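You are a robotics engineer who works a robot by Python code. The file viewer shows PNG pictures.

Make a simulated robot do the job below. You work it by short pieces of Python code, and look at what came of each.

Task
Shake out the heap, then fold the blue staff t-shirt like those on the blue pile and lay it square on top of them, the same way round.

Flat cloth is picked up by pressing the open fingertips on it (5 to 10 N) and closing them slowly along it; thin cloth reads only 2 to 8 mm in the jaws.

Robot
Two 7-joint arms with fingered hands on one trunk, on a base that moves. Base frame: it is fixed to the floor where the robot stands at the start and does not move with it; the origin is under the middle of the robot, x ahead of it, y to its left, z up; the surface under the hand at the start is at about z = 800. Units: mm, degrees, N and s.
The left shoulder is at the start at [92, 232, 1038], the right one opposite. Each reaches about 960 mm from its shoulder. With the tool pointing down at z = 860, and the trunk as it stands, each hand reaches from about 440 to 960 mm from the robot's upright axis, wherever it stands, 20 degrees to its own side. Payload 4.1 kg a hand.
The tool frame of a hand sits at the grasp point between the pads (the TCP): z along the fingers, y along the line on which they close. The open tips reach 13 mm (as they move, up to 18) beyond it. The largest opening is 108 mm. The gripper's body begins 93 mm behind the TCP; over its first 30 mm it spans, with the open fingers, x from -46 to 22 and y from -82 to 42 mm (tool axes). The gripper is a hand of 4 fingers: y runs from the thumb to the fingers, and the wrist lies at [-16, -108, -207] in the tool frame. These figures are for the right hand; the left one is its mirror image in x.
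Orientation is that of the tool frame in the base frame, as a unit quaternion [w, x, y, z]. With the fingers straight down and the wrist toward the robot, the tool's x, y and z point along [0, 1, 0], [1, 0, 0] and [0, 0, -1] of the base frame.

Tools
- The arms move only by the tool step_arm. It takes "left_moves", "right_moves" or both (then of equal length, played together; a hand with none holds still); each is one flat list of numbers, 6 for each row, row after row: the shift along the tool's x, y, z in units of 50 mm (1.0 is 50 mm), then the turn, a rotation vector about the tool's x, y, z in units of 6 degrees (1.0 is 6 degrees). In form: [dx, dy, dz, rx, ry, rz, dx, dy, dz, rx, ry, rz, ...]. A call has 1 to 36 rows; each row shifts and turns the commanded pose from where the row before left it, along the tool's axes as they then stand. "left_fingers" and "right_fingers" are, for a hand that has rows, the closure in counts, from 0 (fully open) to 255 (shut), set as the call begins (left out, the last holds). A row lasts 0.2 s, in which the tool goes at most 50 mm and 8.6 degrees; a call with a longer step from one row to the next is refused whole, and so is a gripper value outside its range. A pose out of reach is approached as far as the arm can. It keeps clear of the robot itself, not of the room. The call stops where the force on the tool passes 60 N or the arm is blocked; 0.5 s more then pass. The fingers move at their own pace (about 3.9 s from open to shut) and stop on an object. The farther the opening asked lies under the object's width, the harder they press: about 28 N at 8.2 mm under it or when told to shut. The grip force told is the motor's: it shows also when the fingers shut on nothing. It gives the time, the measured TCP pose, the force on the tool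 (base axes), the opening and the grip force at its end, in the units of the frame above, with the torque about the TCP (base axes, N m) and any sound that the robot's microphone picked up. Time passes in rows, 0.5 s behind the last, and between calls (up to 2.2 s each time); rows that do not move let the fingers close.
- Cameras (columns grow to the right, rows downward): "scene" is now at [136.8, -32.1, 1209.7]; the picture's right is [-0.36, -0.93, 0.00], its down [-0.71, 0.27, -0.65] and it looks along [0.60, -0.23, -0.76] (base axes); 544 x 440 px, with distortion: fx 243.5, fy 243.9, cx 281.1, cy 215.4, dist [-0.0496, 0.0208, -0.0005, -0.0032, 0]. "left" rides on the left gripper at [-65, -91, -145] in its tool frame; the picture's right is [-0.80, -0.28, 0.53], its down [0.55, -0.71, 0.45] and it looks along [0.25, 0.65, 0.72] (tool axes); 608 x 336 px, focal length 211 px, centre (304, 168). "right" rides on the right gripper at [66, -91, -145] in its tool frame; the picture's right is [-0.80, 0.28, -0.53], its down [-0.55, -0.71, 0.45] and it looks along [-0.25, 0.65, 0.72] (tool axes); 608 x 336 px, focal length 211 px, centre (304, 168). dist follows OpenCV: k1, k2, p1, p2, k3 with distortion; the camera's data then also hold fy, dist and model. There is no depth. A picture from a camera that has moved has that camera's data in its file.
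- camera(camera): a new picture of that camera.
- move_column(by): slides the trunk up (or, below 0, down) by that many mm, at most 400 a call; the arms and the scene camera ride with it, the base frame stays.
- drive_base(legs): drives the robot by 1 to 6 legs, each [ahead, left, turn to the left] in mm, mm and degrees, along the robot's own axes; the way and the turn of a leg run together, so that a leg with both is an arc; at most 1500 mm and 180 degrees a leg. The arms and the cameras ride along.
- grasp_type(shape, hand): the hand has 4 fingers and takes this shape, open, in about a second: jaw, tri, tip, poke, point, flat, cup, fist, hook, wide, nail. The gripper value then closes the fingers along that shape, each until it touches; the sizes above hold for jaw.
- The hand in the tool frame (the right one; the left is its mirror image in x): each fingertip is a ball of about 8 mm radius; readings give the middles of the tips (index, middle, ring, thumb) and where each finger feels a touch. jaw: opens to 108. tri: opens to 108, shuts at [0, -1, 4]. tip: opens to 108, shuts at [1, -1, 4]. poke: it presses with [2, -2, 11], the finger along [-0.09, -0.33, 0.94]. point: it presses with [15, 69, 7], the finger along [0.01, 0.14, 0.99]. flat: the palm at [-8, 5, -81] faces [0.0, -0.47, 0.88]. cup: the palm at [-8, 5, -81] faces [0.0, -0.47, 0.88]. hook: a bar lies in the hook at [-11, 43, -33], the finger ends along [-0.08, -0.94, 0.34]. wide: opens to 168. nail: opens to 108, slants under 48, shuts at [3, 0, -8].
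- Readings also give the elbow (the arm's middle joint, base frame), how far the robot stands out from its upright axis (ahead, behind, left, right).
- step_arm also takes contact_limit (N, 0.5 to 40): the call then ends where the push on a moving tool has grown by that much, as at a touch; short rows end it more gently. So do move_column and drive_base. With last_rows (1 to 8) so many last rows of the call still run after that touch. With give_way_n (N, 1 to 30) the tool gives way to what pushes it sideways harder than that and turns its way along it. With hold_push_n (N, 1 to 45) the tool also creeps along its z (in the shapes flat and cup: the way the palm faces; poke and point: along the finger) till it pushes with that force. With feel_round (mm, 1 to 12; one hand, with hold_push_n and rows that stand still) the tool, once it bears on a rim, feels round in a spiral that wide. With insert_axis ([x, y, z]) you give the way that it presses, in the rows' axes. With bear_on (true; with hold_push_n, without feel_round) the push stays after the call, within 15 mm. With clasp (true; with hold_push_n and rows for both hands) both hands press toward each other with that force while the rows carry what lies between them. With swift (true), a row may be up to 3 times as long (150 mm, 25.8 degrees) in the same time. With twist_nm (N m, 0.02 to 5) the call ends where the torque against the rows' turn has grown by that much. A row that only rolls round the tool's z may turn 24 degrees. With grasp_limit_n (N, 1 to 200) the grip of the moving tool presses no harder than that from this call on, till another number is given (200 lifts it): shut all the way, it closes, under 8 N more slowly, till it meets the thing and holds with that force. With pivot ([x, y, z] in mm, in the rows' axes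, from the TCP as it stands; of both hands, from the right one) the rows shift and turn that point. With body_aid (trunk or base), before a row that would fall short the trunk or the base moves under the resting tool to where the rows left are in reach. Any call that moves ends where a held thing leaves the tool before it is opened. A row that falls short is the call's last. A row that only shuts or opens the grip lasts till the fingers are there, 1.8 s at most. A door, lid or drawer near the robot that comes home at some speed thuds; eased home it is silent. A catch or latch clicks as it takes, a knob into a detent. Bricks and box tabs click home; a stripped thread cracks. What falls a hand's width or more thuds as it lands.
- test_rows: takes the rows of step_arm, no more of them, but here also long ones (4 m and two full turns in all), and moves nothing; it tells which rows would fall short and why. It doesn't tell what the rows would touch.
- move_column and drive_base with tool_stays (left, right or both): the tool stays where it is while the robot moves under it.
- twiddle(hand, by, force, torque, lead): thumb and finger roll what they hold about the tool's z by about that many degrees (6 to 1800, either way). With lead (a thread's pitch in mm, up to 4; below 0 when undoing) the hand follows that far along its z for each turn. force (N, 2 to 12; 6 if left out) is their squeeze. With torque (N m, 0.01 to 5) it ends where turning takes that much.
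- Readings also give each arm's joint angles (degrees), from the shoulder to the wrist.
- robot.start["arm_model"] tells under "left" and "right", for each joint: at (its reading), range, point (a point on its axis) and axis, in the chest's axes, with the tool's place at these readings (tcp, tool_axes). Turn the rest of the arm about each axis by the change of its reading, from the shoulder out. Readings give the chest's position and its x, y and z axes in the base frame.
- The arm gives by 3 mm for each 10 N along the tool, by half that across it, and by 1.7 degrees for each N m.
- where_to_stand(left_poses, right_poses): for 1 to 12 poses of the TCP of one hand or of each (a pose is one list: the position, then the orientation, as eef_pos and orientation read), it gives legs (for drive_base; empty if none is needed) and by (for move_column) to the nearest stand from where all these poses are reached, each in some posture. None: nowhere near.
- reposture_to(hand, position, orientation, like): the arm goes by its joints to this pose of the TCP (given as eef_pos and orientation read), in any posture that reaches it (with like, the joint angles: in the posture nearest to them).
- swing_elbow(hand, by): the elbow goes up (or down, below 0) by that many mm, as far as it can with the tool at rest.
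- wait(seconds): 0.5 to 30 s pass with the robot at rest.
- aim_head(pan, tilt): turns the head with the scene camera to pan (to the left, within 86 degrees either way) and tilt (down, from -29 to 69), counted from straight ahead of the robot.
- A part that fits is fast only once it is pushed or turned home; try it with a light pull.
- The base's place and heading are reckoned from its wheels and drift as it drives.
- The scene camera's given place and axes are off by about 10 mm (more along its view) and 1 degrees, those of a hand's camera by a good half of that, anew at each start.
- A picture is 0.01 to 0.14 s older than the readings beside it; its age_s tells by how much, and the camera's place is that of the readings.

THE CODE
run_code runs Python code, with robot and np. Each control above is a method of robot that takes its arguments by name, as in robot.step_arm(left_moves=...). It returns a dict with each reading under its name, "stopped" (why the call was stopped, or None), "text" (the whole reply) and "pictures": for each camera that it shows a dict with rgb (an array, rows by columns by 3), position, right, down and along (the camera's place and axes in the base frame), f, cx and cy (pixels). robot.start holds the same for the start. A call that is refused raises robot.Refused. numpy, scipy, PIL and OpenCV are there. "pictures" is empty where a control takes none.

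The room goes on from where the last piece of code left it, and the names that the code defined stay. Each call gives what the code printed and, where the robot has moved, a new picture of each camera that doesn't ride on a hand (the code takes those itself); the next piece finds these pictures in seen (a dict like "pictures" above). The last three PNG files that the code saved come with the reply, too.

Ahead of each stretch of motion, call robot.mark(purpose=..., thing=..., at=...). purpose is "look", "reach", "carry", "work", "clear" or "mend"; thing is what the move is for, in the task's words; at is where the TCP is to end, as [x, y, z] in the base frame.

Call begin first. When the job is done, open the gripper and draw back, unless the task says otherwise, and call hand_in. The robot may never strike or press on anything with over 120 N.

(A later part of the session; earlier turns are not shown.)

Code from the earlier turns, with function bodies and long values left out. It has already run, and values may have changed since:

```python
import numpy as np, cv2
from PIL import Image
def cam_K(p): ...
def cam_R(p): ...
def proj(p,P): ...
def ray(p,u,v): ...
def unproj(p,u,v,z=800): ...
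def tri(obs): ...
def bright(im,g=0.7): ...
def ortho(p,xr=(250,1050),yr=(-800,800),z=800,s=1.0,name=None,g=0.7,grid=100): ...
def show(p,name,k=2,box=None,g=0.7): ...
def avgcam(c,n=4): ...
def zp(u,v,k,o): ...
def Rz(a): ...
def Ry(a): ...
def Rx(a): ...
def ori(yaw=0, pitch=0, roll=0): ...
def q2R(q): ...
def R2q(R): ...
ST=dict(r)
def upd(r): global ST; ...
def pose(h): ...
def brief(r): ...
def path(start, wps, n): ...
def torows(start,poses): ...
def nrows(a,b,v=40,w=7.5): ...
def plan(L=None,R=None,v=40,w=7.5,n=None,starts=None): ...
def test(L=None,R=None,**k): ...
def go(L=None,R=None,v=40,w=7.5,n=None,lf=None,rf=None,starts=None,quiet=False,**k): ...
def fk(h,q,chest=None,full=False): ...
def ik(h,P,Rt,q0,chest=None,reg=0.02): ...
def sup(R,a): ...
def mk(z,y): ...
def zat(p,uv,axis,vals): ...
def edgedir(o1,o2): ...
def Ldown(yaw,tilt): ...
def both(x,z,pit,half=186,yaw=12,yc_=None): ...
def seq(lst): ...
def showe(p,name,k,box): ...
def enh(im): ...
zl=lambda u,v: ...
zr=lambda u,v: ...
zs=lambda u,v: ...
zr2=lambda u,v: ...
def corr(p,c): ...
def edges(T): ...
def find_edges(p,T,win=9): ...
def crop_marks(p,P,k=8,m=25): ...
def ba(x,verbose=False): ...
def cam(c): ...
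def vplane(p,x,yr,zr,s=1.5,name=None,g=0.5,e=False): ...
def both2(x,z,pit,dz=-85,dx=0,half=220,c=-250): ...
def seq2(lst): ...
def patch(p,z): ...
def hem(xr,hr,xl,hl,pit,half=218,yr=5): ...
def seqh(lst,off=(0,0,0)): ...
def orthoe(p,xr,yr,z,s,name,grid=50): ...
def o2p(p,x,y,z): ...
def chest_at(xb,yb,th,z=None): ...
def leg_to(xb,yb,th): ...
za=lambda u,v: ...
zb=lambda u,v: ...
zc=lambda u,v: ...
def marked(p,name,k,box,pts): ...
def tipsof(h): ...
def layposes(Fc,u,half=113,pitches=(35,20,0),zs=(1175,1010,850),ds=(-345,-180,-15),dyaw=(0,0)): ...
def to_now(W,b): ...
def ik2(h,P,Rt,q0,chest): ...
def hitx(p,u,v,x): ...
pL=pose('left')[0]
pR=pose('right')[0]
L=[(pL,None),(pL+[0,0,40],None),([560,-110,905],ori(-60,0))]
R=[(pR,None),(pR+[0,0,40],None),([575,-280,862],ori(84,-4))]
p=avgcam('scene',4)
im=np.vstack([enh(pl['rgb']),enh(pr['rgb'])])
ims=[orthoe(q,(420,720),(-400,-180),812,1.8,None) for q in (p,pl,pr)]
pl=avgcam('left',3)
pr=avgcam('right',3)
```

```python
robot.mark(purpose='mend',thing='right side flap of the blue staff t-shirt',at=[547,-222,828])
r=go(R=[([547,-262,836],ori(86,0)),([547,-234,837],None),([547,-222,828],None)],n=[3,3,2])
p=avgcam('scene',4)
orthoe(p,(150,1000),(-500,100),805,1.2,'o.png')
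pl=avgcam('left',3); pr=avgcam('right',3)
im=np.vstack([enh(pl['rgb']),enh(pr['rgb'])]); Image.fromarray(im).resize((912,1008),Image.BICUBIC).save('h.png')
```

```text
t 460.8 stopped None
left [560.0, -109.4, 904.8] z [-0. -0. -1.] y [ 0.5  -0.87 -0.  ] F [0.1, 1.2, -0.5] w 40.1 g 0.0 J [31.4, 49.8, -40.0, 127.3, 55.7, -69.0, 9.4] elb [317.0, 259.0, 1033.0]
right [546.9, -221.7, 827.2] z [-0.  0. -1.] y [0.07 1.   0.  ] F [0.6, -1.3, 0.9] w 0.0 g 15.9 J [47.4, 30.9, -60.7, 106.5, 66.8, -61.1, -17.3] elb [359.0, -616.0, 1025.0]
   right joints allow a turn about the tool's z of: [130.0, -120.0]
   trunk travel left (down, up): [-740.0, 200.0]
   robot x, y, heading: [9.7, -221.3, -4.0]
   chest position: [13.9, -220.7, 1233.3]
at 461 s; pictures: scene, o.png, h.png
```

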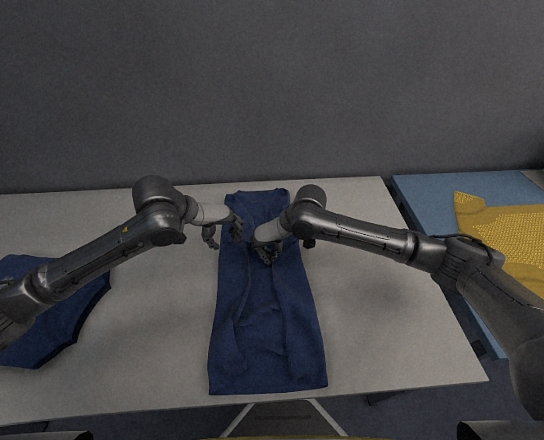

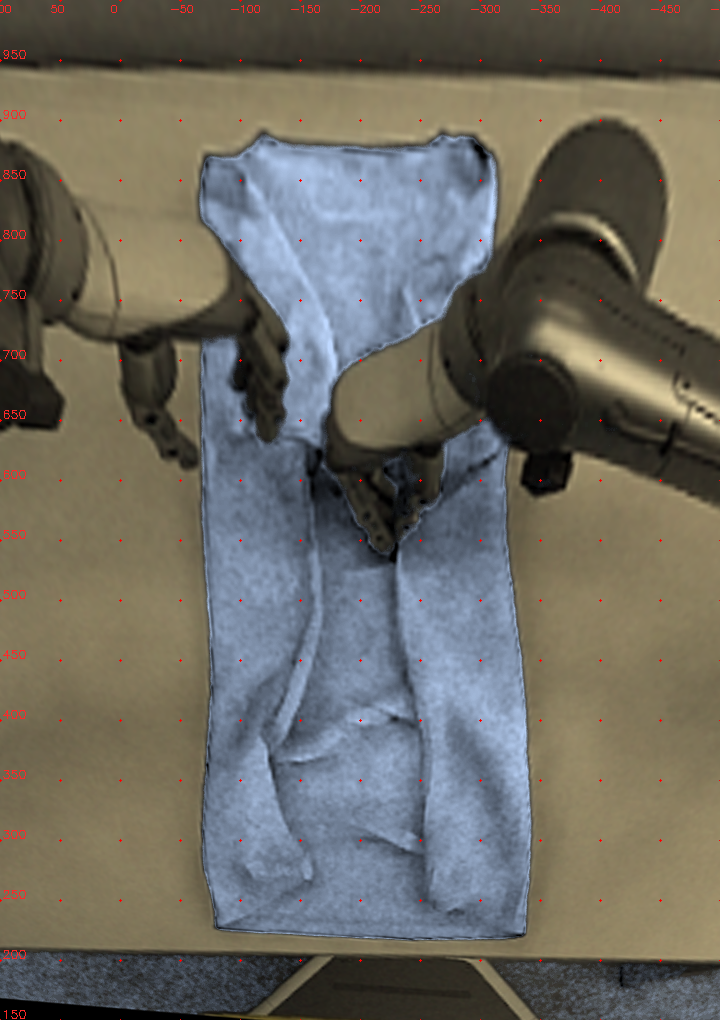

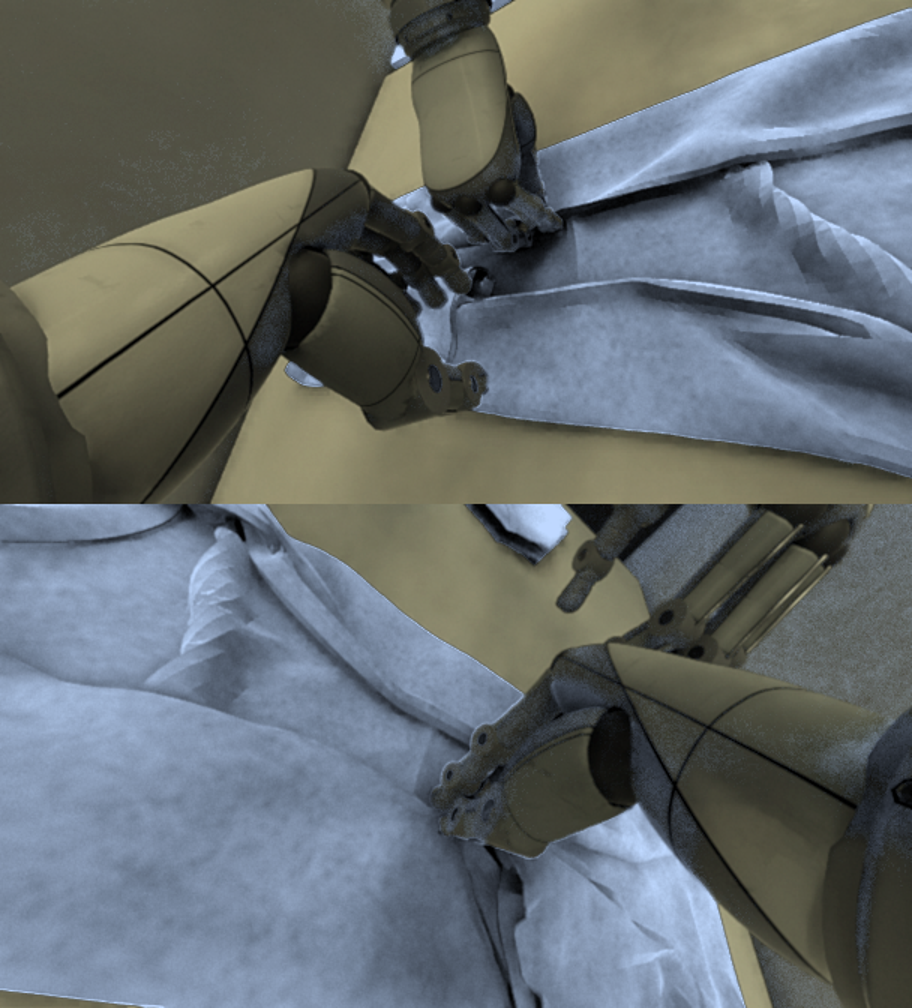

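```python
robot.mark(purpose='reach',thing='shoulders of the blue staff t-shirt',at=[835,-290,872])
pL=pose('left')[0]; pR=pose('right')[0]
L=[(pL,None),(pL+[20,10,0],ori(-55,0)),([700,-75,895],ori(-30,0)),([835,-90,872],ori(-12,0))]
R=[(pR,None),(pR+[0,0,38],None),([690,-285,895],ori(42,0)),([835,-290,872],ori(12,0))]
n=[4,2,6,5]
t=robot.test_rows(**plan(L,R,n=n))['text']; print(t)
t2=robot.test_rows(**plan(L+[([868,-90,812],ori(-12,-2))],R+[([868,-290,812],ori(12,-2))],n=n+[3]))['text']; print(t2)
```

```text
every row is in reach
left fingertips at the last pose, as now bent (base frame): [[861.0, -104.0, 868.0], [865.0, -85.0, 869.0], [869.0, -69.0, 873.0], [808.0, -81.0, 870.0]]
right fingertips at the last pose, as now bent (base frame): [[833.0, -278.0, 868.0], [839.0, -300.0, 867.0], [841.0, -317.0, 871.0], [827.0, -291.0, 868.0]]
right hand would fall short: row 20 (row 20: the arm is stretched; short by 10.0 mm and 0.0 degrees; the last pose is in reach with the trunk moved by -50.0 mm; with body_aid the robot looks for a place from which the rows are in reach)
left fingertips at the last pose, as now bent (base frame): [[894.0, -103.0, 807.0], [898.0, -85.0, 808.0], [902.0, -68.0, 812.0], [842.0, -81.0, 811.0]]
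right fingertips at the last pose, as now bent (base frame): [[866.0, -278.0, 808.0], [872.0, -300.0, 807.0], [874.0, -317.0, 811.0], [860.0, -291.0, 808.0]]
at 461 s; pictures: scene
```

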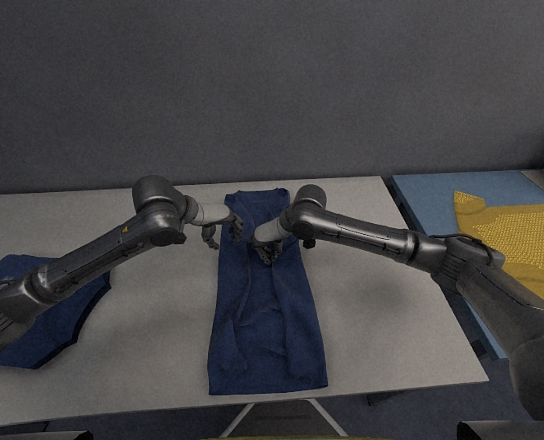

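```python
L=[(pL,None),(pL+[20,10,0],ori(-55,0)),([700,-75,895],ori(-30,0)),([825,-88,872],ori(-12,0))]
R=[(pR,None),(pR+[0,0,38],None),([690,-285,895],ori(42,0)),([825,-290,872],ori(12,0))]
r=go(L,R,n=n,lf=160,rf=160)
p=avgcam('scene',4)
orthoe(p,(150,1000),(-500,100),805,1.2,'o.png')
pl=avgcam('left',3); pr=avgcam('right',3)
im=np.vstack([enh(pl['rgb']),enh(pr['rgb'])]); Image.fromarray(im).resize((1216,1344),Image.BICUBIC).save('h.png')
ims=[orthoe(q,(720,940),(-380,-20),805,2.2,None) for q in (pl,pr)]
Image.fromarray(np.vstack(ims)).save('o2.png')
```

```text
t 466.3 stopped None
left [826.0, -86.8, 872.0] z [ 0.  0. -1.] y [ 0.98 -0.2   0.  ] F [-0.5, 2.2, 1.5] w 40.1 g 0.1 J [48.9, 28.4, -40.0, 75.2, 31.3, -66.1, 34.3] elb [420.0, 110.0, 1036.0]
right [824.8, -289.7, 871.9] z [-0. -0. -1.] y [ 0.98  0.21 -0.  ] F [1.6, 0.4, -1.0] w 39.4 g 0.1 J [59.8, 14.4, -50.4, 61.1, 32.5, -61.4, 37.4] elb [420.0, -496.0, 1065.0]
   left joints allow a turn about the tool's z of: [70.0, -50.0]
   right joints allow a turn about the tool's z of: [60.0, -50.0]
   trunk travel left (down, up): [-740.0, 200.0]
   robot x, y, heading: [9.7, -221.3, -4.0]
   chest position: [15.5, -220.9, 1233.3]
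at 466 s; pictures: scene, o.png, h.png, o2.png
```

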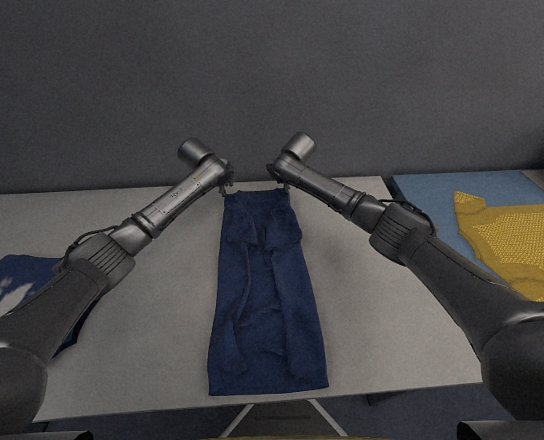

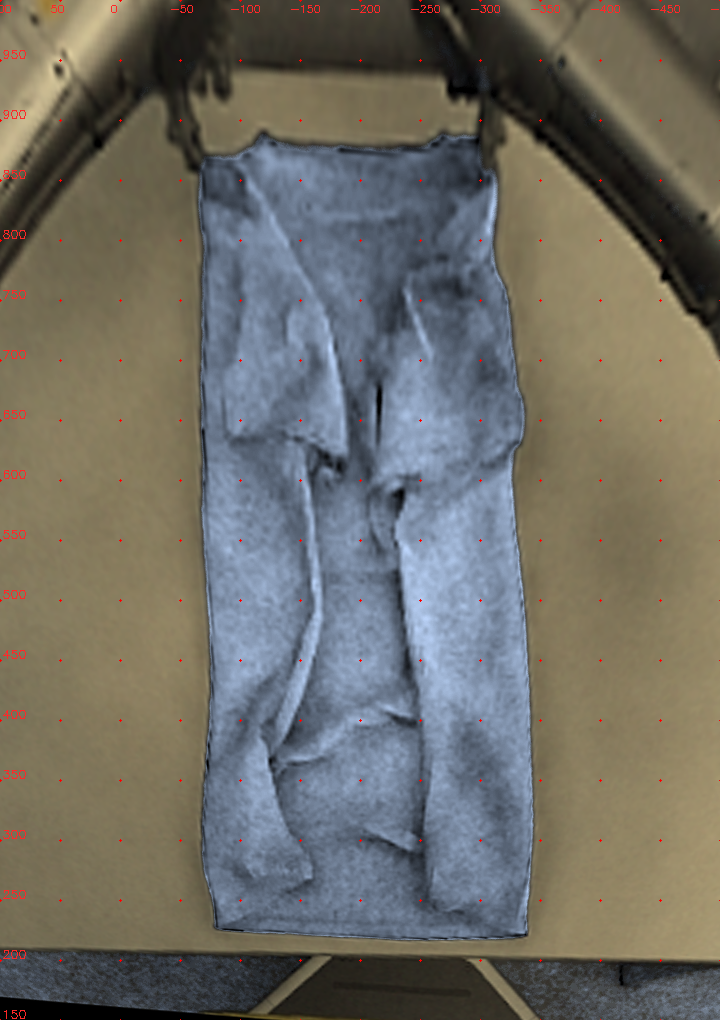

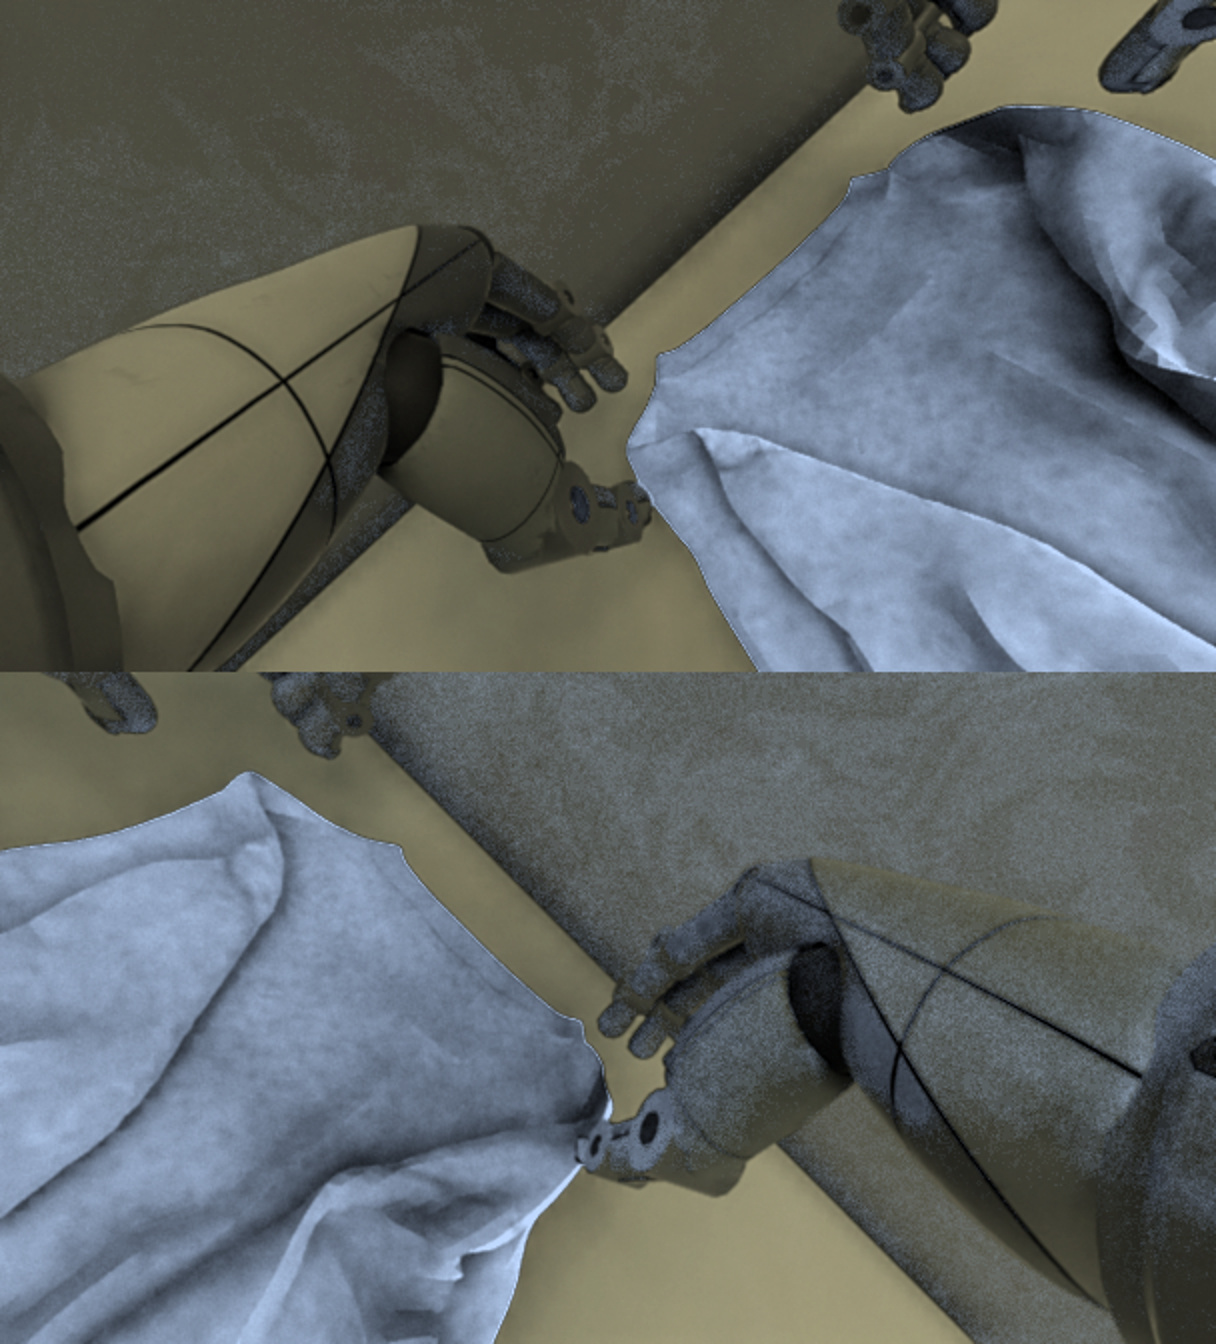

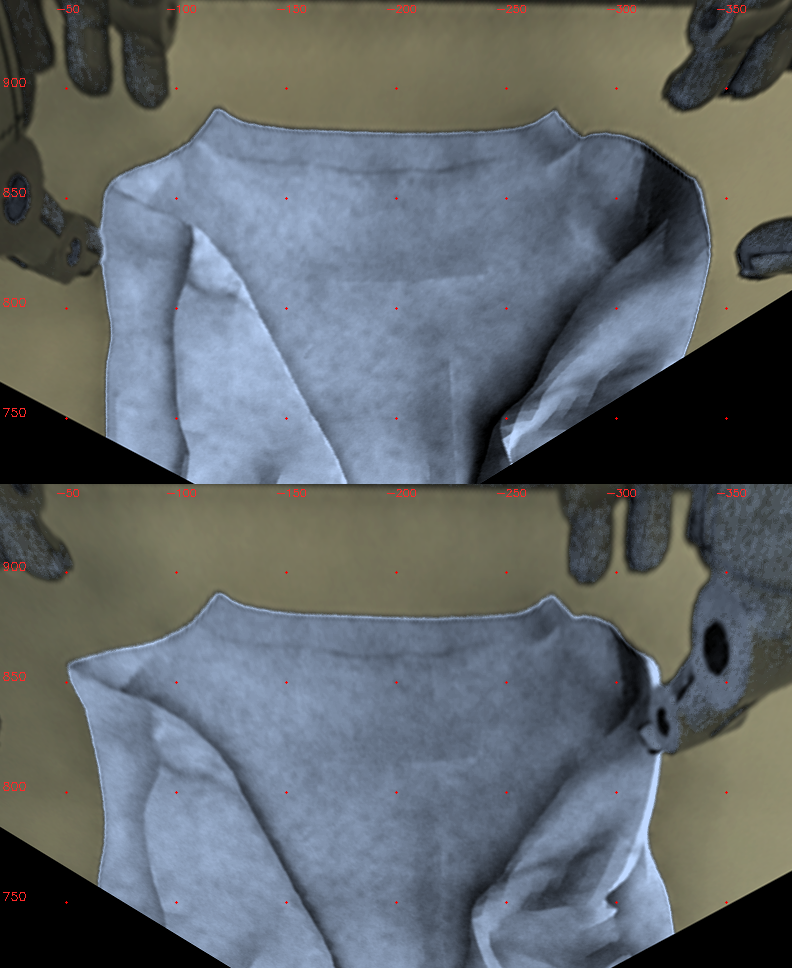

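```python
robot.mark(purpose='reach',thing='shoulders of the blue staff t-shirt',at=[849,-296,815])
L=[([856,-91,856],ori(-12,-2)),([856,-91,818],None)]
R=[([849,-296,858],ori(0,-2)),([849,-296,818],None)]
n=[5,4]
t=robot.test_rows(**plan(L[:1]+[([856,-91,808],None)],R[:1]+[([849,-296,808],None)],n=n))['text']; print(t)
if t.startswith('every'):
    r=go(L,R,n=n,lf=150,rf=105)
    print(tipsof('left').round(1),tipsof('right').round(1))
    pl=avgcam('left',3); pr=avgcam('right',3)
    showe(pl,'l.png',3,(200,90,500,336)); showe(pr,'r.png',3,(110,90,410,336))
```

```text
every row is in reach
left fingertips at the last pose, as now bent (base frame): [[881.0, -106.0, 803.0], [885.0, -87.0, 804.0], [889.0, -71.0, 808.0], [828.0, -83.0, 807.0]]
right fingertips at the last pose, as now bent (base frame): [[877.0, -287.0, 802.0], [877.0, -306.0, 802.0], [877.0, -324.0, 807.0], [821.0, -298.0, 806.0]]
t 469.2 stopped None
left [855.5, -91.0, 818.8] z [-0.03  0.01 -1.  ] y [ 0.98 -0.2  -0.03] F [1.6, 1.0, 0.1] w 44.2 g 0.0 J [52.7, 22.6, -42.0, 57.1, 34.0, -57.0, 28.6] elb [435.0, 66.0, 1042.0]
right [849.4, -295.6, 817.4] z [-0.04  0.   -1.  ] y [ 1.    0.   -0.04] F [1.1, 0.8, 1.1] w 62.4 g 0.1 J [63.7, 5.2, -51.8, 37.4, 30.0, -53.6, 44.3] elb [426.0, -429.0, 1075.1]
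   left joints allow a turn about the tool's z of: [40.0, -40.0]
   right joints allow a turn about the tool's z of: [20.0, -30.0]
   trunk travel left (down, up): [-740.0, 200.0]
   robot x, y, heading: [9.7, -221.3, -4.0]
   chest position: [15.7, -220.9, 1233.2]
[[ 882.8 -106.4  811.7]
 [ 886.7  -87.8  813.9]
 [ 890.   -70.7  818. ]
 [ 827.4  -81.8  816.2]] [[ 888.9 -286.8  811.5]
 [ 888.9 -304.9  810.7]
 [ 890.1 -323.2  815.4]
 [ 809.5 -299.5  816. ]]
at 469 s; pictures: scene, l.png, r.png
```

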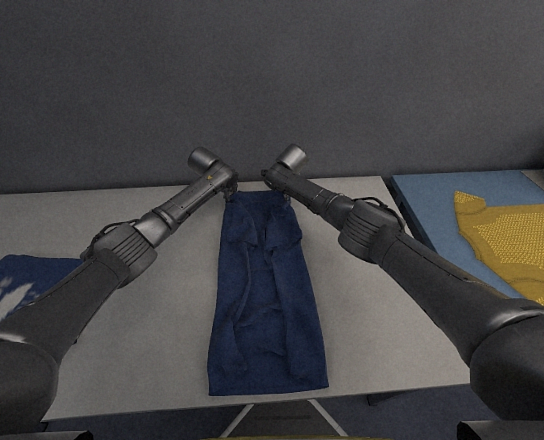

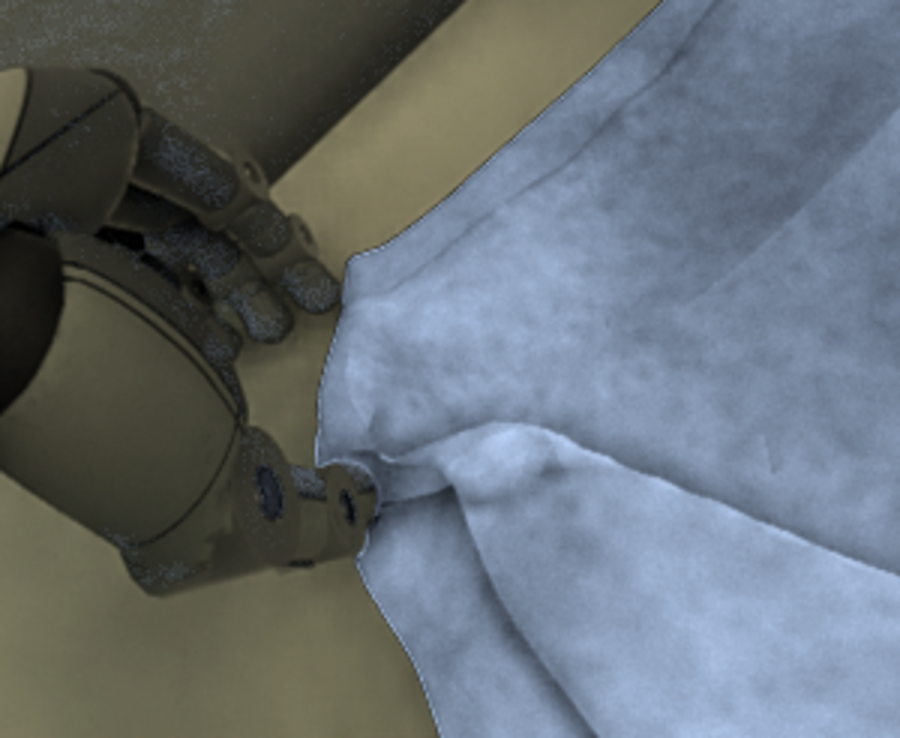

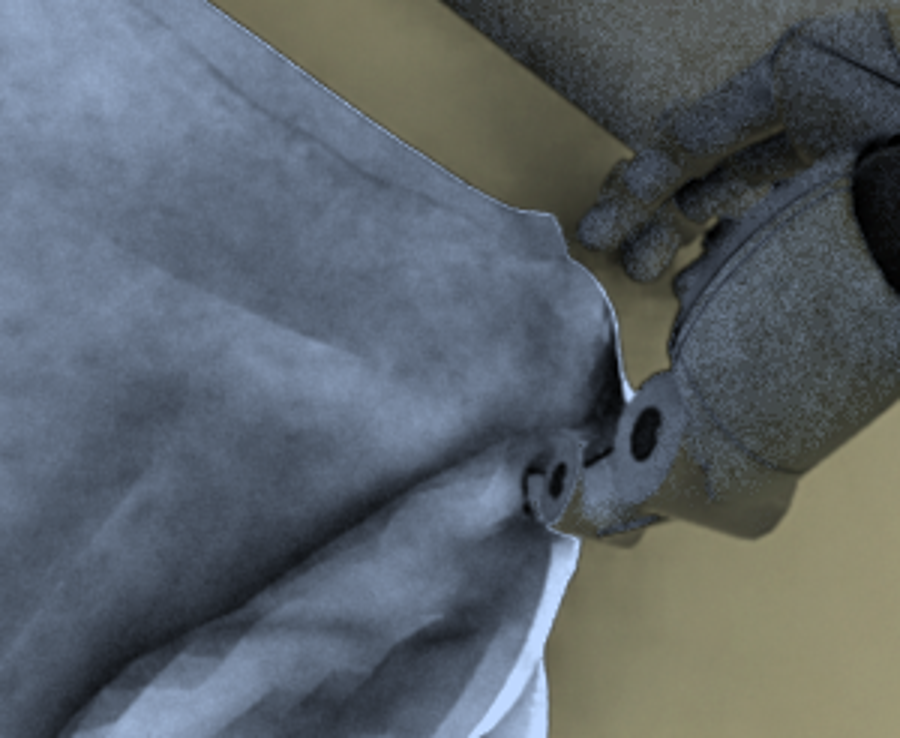

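```python
z3=[0.0]*18
r=upd(robot.step_arm(left_moves=z3,right_moves=z3,hold_push_n=5))
print(tipsof('left').round(1),tipsof('right').round(1))
z=[0.0]*(6*13)
r=upd(robot.step_arm(left_moves=z,right_moves=z,hold_push_n=5,left_fingers=255,right_fingers=255,grasp_limit_n=20)); brief(r)
print(ST['left_fingertips'],ST['right_fingertips'])
pl=avgcam('left',3); pr=avgcam('right',3)
showe(pl,'l.png',3,(200,90,500,336)); showe(pr,'r.png',3,(110,90,410,336))
p=avgcam('scene',4)
orthoe(p,(150,1000),(-500,100),805,1.2,'o.png')
```

```text
[[ 882.7 -104.9  808.7]
 [ 886.4  -87.6  809.9]
 [ 889.7  -70.5  814. ]
 [ 827.1  -81.6  812.2]] [[ 888.9 -286.8  809.7]
 [ 888.9 -304.9  808.9]
 [ 890.  -323.2  813.6]
 [ 809.5 -299.5  814.4]]
t 475.5 stopped None
left [855.2, -91.0, 815.6] z [-0.03  0.01 -1.  ] y [ 0.98 -0.2  -0.03] F [1.8, 1.4, 4.9] w 0.0 g 20.0 J [52.8, 22.3, -42.1, 56.2, 34.0, -56.5, 28.3] elb [435.0, 63.0, 1042.0]
right [849.3, -295.6, 816.6] z [-0.04  0.   -1.  ] y [ 1.    0.   -0.04] F [-1.0, 0.5, 4.3] w 0.0 g 20.1 J [64.0, 4.8, -51.8, 36.3, 30.2, -53.1, 43.9] elb [426.0, -426.0, 1076.0]
   left_mean force: [1.88, 1.3, 4.82]
   right_mean force: [-0.47, 0.85, 4.97]
   left joints allow a turn about the tool's z of: [30.0, -40.0]
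   right joints allow a turn about the tool's z of: [20.0, -30.0]
   trunk travel left (down, up): [-740.0, 200.0]
   robot x, y, heading: [9.7, -221.3, -4.0]
   chest position: [14.6, -220.9, 1233.3]
[[-11.6, 3.1, 5.3], [10.6, -3.2, 1.8], [27.7, 0.1, 0.2], [-1.1, -8.3, 2.8]] [[8.3, -0.7, 3.2], [-6.4, 3.4, 5.5], [-28.3, 0.1, -0.1], [-0.4, -14.5, 3.4]]
at 476 s; pictures: scene, l.png, r.png, o.png
```

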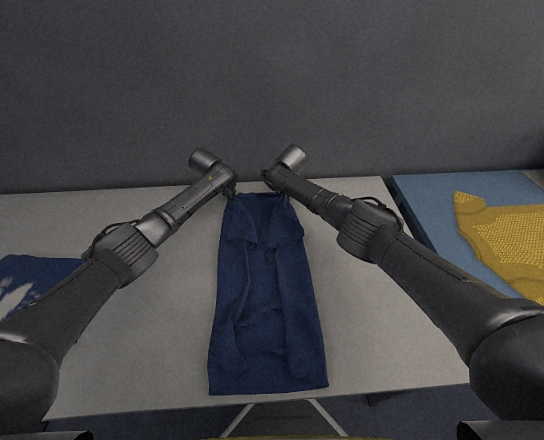

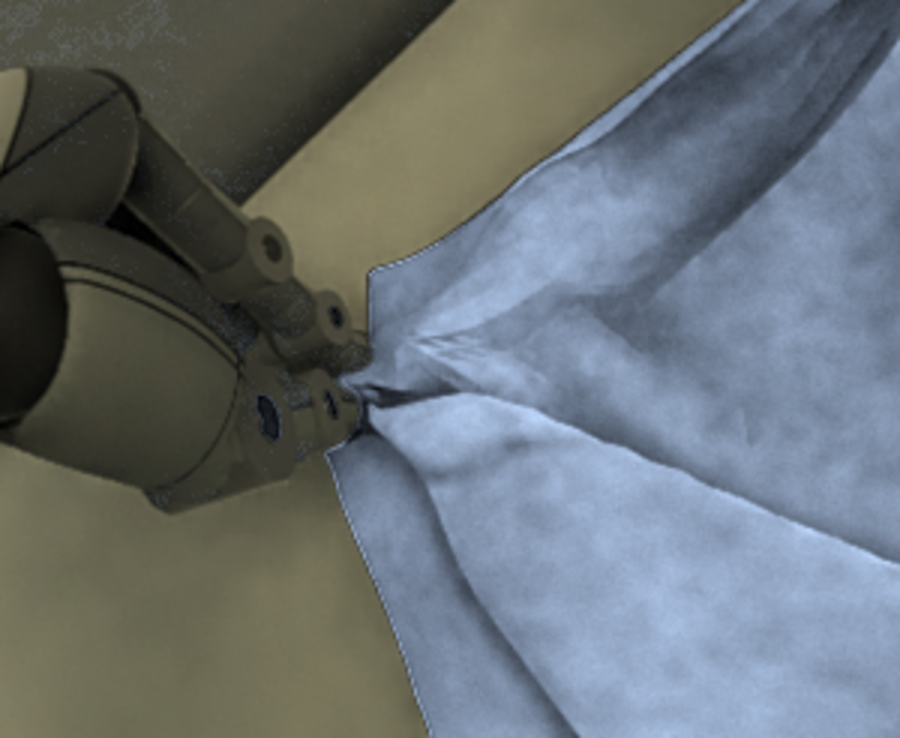

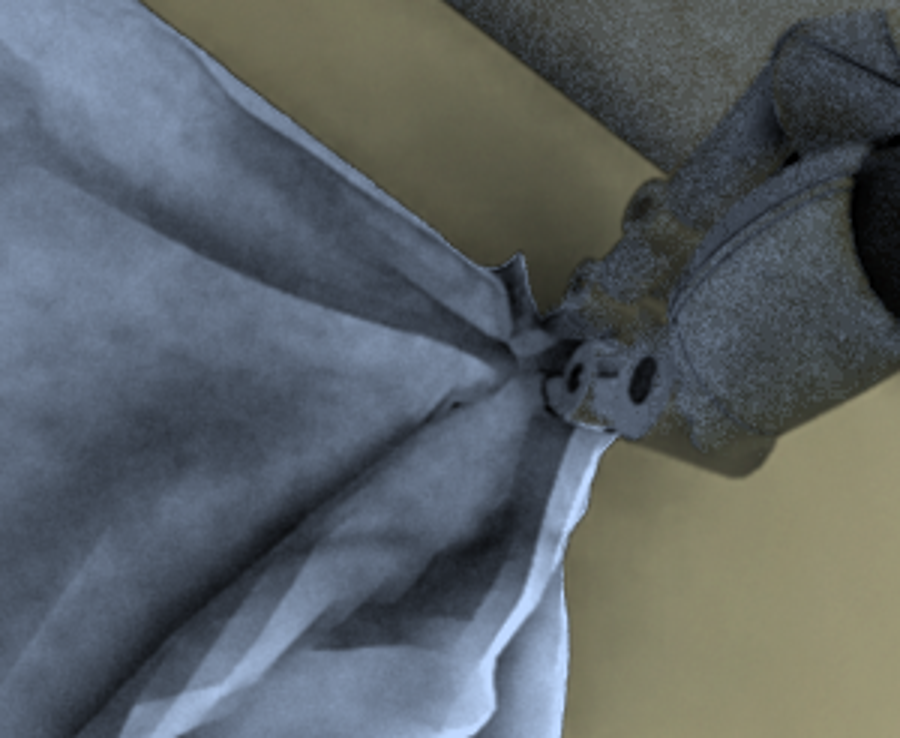

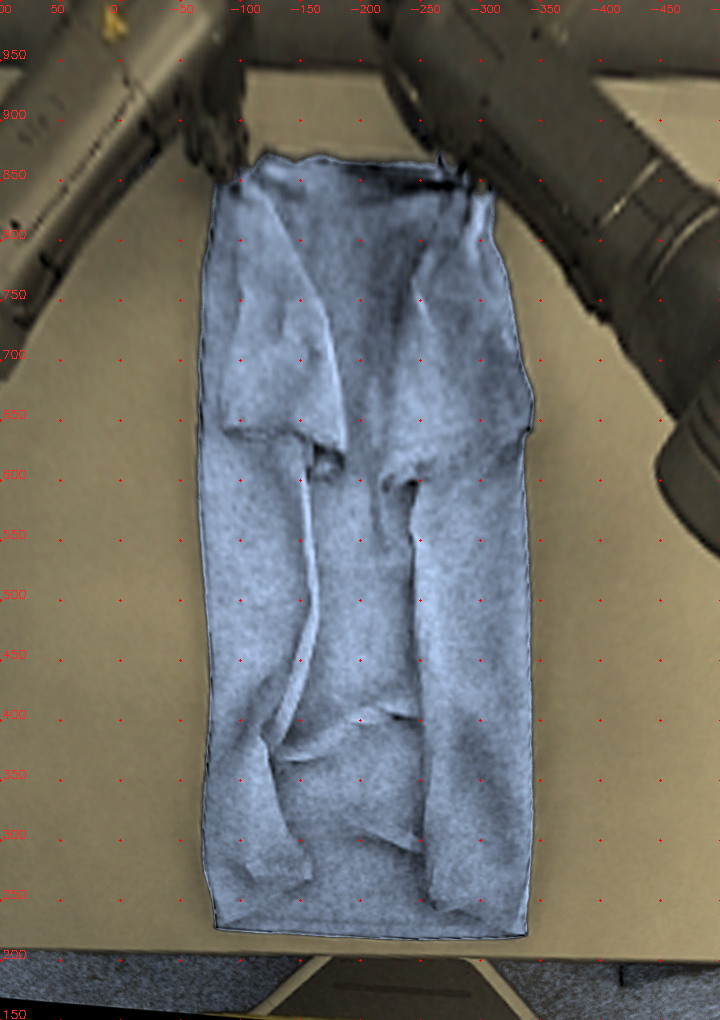

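```python
robot.mark(purpose='work',thing='half fold of the blue staff t-shirt',at=[540,-304,1090])
L=[([846,-90,836],ori(-12,0)),([700,-92,965],ori(-12,12)),([540,-94,1102],ori(-12,25))]
R=[([838,-297,834],ori(3,0)),([694,-300,958],ori(10,12)),([540,-304,1090],ori(12,25))]
n=[2,6,7]
t=robot.test_rows(**plan(L,R,n=n))['text']; print(t)
if t.startswith('every'):
    r=go(L,R,n=n)
    p=avgcam('scene',4)
    showe(p,'s.png',3,(130,80,430,440))
    orthoe(p,(150,700),(-450,50),805,1.5,'o.png')
    print(ST['left_fingertips'],ST['right_fingertips'])
```

```text
left hand would fall short: row 15 (row 15: the arm would meet the robot's body; short by 21.0 mm and 1.0 degrees; another posture of the arm reaches the last pose; with body_aid the robot looks for a place from which the rows are in reach)
left fingertips at the last pose, as now bent (base frame): [[542.0, -104.0, 1096.0], [540.0, -81.0, 1097.0], [546.0, -66.0, 1100.0], [534.0, -92.0, 1094.0]]
right fingertips at the last pose, as now bent (base frame): [[538.0, -297.0, 1085.0], [545.0, -311.0, 1085.0], [545.0, -332.0, 1088.0], [527.0, -307.0, 1079.0]]
at 476 s; pictures: scene
```

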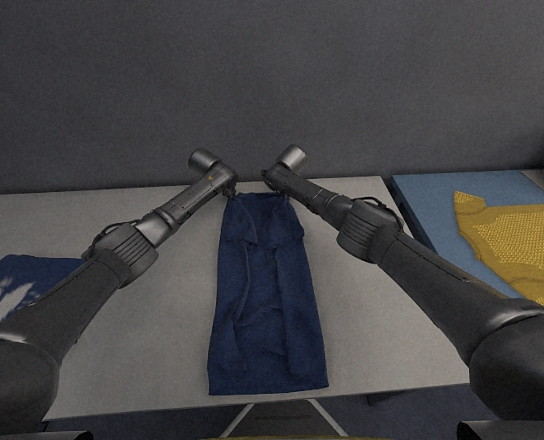

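```python
for pt in (20,15,10,5):
  for yw in (12,18):
    L=[([846,-90,836],ori(-12,0)),([700,-92,965],ori(-yw,pt/2)),([540,-94,1102],ori(-yw,pt))]
    R=[([838,-297,834],ori(3,0)),([694,-300,958],ori(10,pt/2)),([540,-304,1090],ori(yw,pt))]
    t=robot.test_rows(**plan(L,R,n=n))['text']; print(pt,yw,t.split('\n')[0][:200])
```

```text
20 12 left hand would fall short: row 15 (row 15: joint 4, 6 at its end (1 is at the shoulder); short by 25.0 mm and 1.0 degrees; another posture of the arm reaches the last pose; with body_aid the robot lo
20 18 left hand would fall short: row 15 (row 15: joint 4, 6 at its end (1 is at the shoulder); short by 26.0 mm and 1.0 degrees; another posture of the arm reaches the last pose; with body_aid the robot lo
15 12 left hand would fall short: row 15 (row 15: joint 4, 6 at its end (1 is at the shoulder); short by 28.0 mm and 1.0 degrees; another posture of the arm reaches the last pose; with body_aid the robot lo
15 18 left hand would fall short: row 15 (row 15: joint 4, 6 at its end (1 is at the shoulder); short by 26.0 mm and 1.0 degrees; another posture of the arm reaches the last pose; with body_aid the robot lo
10 12 left hand would fall short: row 15 (row 15: joint 4, 6 at its end (1 is at the shoulder); short by 23.0 mm and 1.0 degrees; another posture of the arm reaches the last pose; with body_aid the robot lo
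10 18 left hand would fall short: row 15 (row 15: joint 4, 6 at its end (1 is at the shoulder); short by 20.0 mm and 0.0 degrees; another posture of the arm reaches the last pose; with body_aid the robot lo
5 12 left hand would fall short: row 15 (row 15: joint 4, 6 at its end (1 is at the shoulder); short by 14.0 mm and 0.0 degrees; another posture of the arm reaches the last pose; with body_aid the robot lo
5 18 every row is in reach
at 476 s; pictures: scene
```

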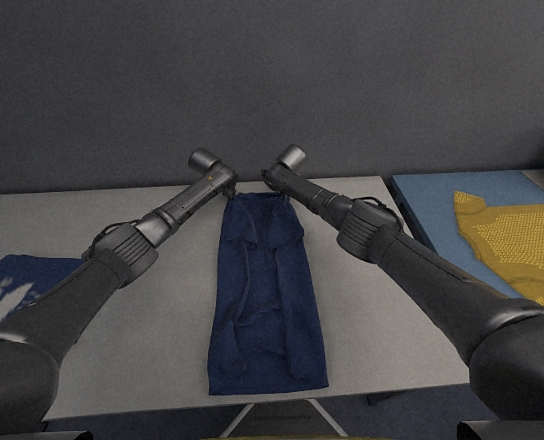

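```python
L=[([846,-90,836],ori(-12,0)),([730,-92,940],ori(-12,10)),([625,-93,1030],ori(-12,20))]
R=[([838,-297,834],ori(3,0)),([722,-300,932],ori(10,10)),([622,-303,1019],ori(12,20))]
n=[2,5,5]
t=robot.test_rows(**plan(L,R,n=n))['text']; print(t)
if t.startswith('every'):
    r=go(L,R,n=n)
    p=avgcam('scene',3)
    showe(p,'s.png',3,(130,80,430,440))
    print(ST['left_fingertips'],ST['right_fingertips'])
```

```text
every row is in reach
left fingertips at the last pose, as now bent (base frame): [[627.0, -104.0, 1024.0], [625.0, -81.0, 1025.0], [631.0, -66.0, 1028.0], [618.0, -92.0, 1022.0]]
right fingertips at the last pose, as now bent (base frame): [[620.0, -296.0, 1015.0], [627.0, -310.0, 1014.0], [627.0, -331.0, 1018.0], [609.0, -307.0, 1010.0]]
t 479.3 stopped None
left [624.6, -92.1, 1027.7] z [ 0.33 -0.08 -0.94] y [ 0.92 -0.2   0.34] F [-2.1, 0.2, -1.2] w 0.0 g 20.0 J [30.4, 37.9, -33.9, 134.3, 11.5, -88.4, 49.9] elb [325.0, 200.0, 985.0]
right [620.6, -303.2, 1018.0] z [ 0.34  0.07 -0.94] y [0.92 0.2  0.34] F [0.4, 0.6, 0.2] w 0.0 g 20.2 J [40.2, 28.4, -47.1, 126.4, 7.3, -87.8, 54.0] elb [330.0, -612.0, 991.0]
   left joints allow a turn about the tool's z of: [260.0, -40.0]
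   right joints allow a turn about the tool's z of: [60.0, -260.0]
   trunk travel left (down, up): [-740.0, 200.0]
   robot x, y, heading: [9.7, -221.3, -4.0]
   chest position: [13.8, -221.0, 1234.4]
[[-11.6, 3.6, 5.6], [11.2, -2.9, 3.1], [27.7, 0.1, 0.2], [-0.4, -5.4, 2.4]] [[8.3, -0.7, 3.2], [-6.4, 3.4, 5.5], [-28.3, 0.1, -0.1], [-0.4, -14.5, 3.4]]
at 480 s; pictures: scene, s.png
```

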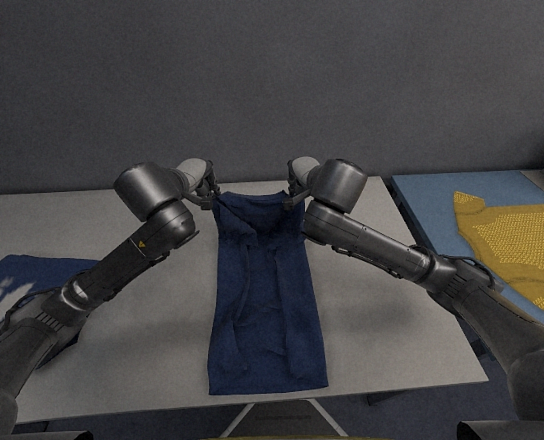

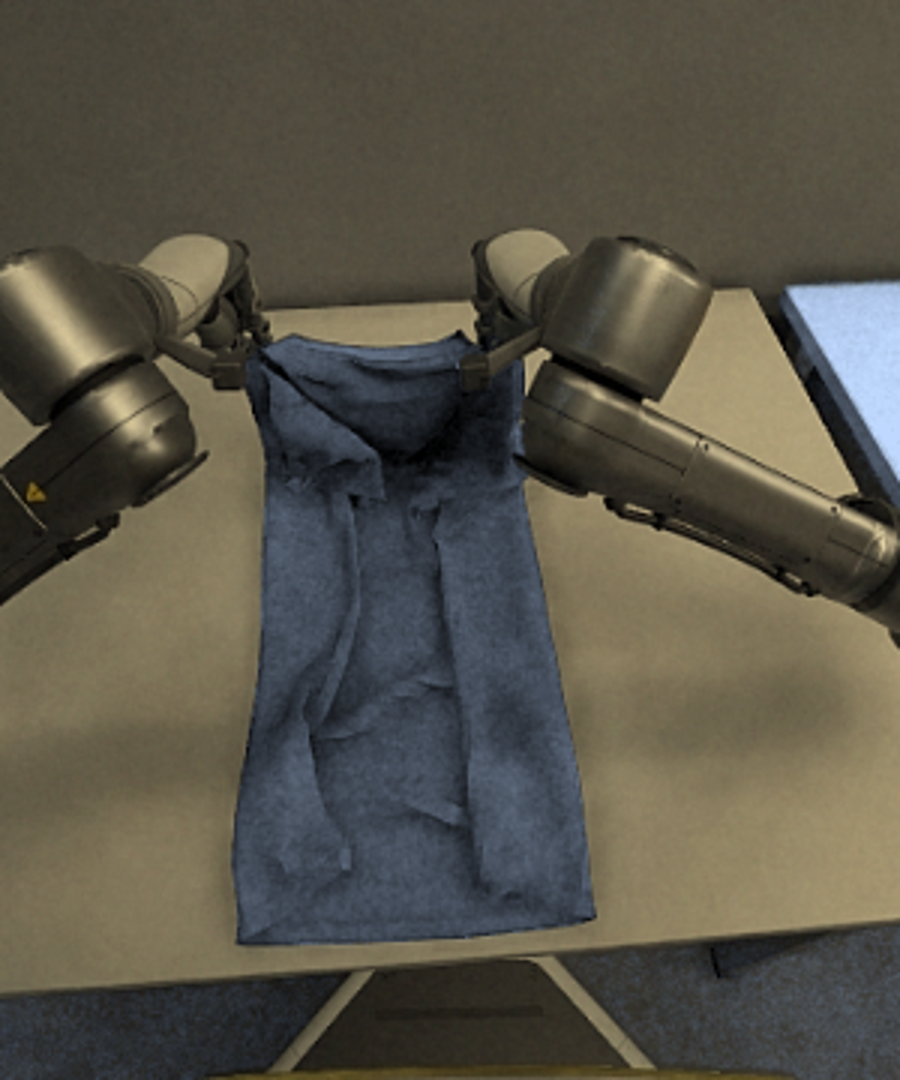

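```python
robot.mark(purpose='work',thing='half fold of the blue staff t-shirt',at=[520,-305,1085])
r=upd(robot.drive_base(legs=[leg_to(-220,-207,0)],tool_stays='both')); brief(r)
print(ST['left_fingertips'],ST['right_fingertips'])
p=avgcam('scene',3)
orthoe(p,(150,700),(-450,50),805,1.5,'o.png')
```

```text
t 485.5 stopped None
left [624.2, -84.6, 1027.4] z [ 0.33 -0.07 -0.94] y [ 0.92 -0.19  0.34] F [-1.2, 1.8, -0.5] w 0.0 g 20.2 J [54.0, 26.3, -36.4, 83.8, 21.1, -62.5, 37.9] elb [186.0, 134.0, 1061.0]
right [622.9, -295.4, 1018.1] z [ 0.34  0.08 -0.94] y [0.91 0.21 0.35] F [0.6, 0.3, 0.8] w 0.0 g 20.0 J [54.6, 27.5, -41.1, 84.3, 20.2, -61.2, 43.2] elb [197.0, -544.0, 1065.0]
   trunk travel left (down, up): [-741.0, 199.0]
   robot x, y, heading: [-217.0, -208.4, 1.0]
   chest position: [-213.4, -208.7, 1234.0]
[[-11.6, 3.6, 5.6], [11.2, -2.9, 3.1], [27.7, 0.1, 0.2], [-0.4, -5.4, 2.4]] [[8.3, -0.7, 3.2], [-6.4, 3.4, 5.5], [-28.3, 0.1, -0.1], [-0.4, -14.5, 3.4]]
at 485 s; pictures: scene, o.png
```

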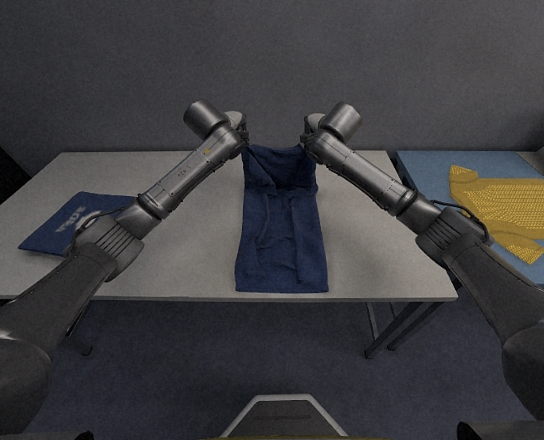

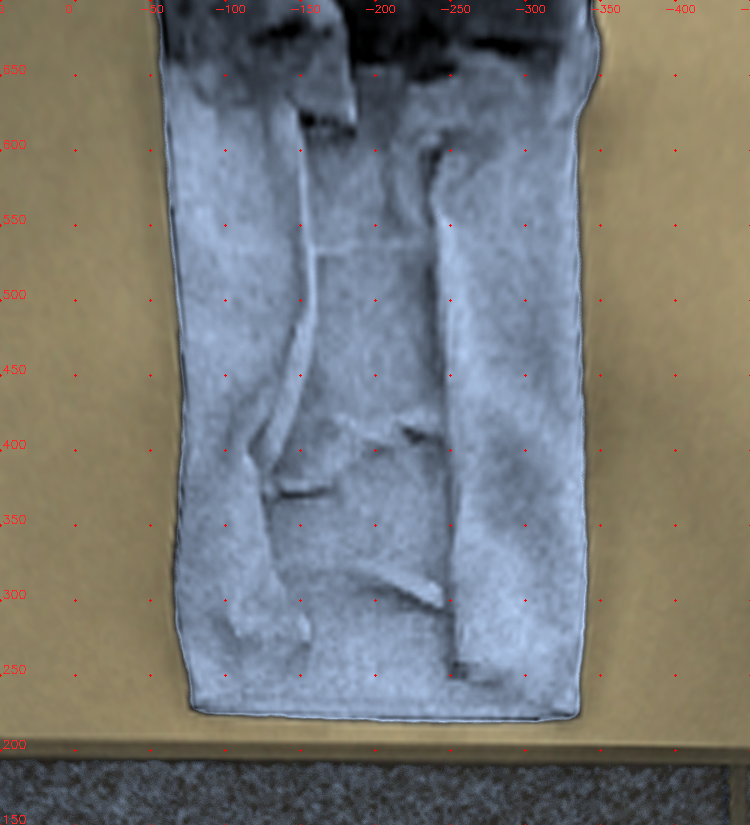

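```python
L=[([545,-92,1100],ori(-12,25)),([505,-94,1088],ori(-12,25))]
R=[([545,-303,1089],ori(12,25)),([505,-305,1077],ori(12,25))]
n=[4,2]
t=robot.test_rows(**plan(L+[([262,-100,830],ori(-12,0))],R+[([272,-311,830],ori(12,0))],n=n+[12]))['text']; print(t)
if t.startswith('every'):
    r=go(L,R,n=n)
    p=avgcam('scene',4)
    showe(p,'s.png',4,(190,80,370,310))
    orthoe(p,(150,700),(-450,50),805,1.5,'o.png')
    print(ST['left_fingertips'],ST['right_fingertips'])
    pl=avgcam('left',3); pr=avgcam('right',3)
    im=np.vstack([enh(pl['rgb']),enh(pr['rgb'])]); Image.fromarray(im).resize((912,1008),Image.BICUBIC).save('h.png')
```

```text
every row is in reach
left fingertips at the last pose, as now bent (base frame): [[264.0, -111.0, 825.0], [261.0, -88.0, 827.0], [268.0, -73.0, 830.0], [256.0, -99.0, 827.0]]
right fingertips at the last pose, as now bent (base frame): [[269.0, -304.0, 827.0], [276.0, -318.0, 825.0], [278.0, -339.0, 830.0], [257.0, -315.0, 827.0]]
t 487.3 stopped None
left [504.6, -93.5, 1087.4] z [ 0.41 -0.09 -0.91] y [ 0.89 -0.19  0.42] F [-0.6, 1.7, 1.1] w 0.0 g 19.7 J [46.0, 30.1, -33.9, 113.7, 14.7, -79.2, 44.5] elb [149.0, 172.0, 1029.0]
right [505.4, -304.8, 1076.6] z [ 0.41  0.08 -0.91] y [0.89 0.19 0.42] F [1.5, -0.3, -0.8] w 0.0 g 20.2 J [46.7, 33.5, -38.6, 114.2, 13.5, -78.2, 50.3] elb [160.0, -595.0, 1040.0]
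   left joints allow a turn about the tool's z of: [230.0, -90.0]
   right joints allow a turn about the tool's z of: [90.0, -240.0]
   trunk travel left (down, up): [-741.0, 199.0]
   robot x, y, heading: [-217.0, -208.4, 1.0]
   chest position: [-214.1, -208.7, 1234.1]
[[-11.6, 3.6, 5.6], [11.2, -2.9, 3.1], [27.7, 0.1, 0.2], [-0.4, -5.4, 2.4]] [[8.3, -0.7, 3.2], [-6.4, 3.4, 5.5], [-28.3, 0.1, -0.1], [-0.4, -14.5, 3.4]]
at 488 s; pictures: scene, s.png, o.png, h.png
```

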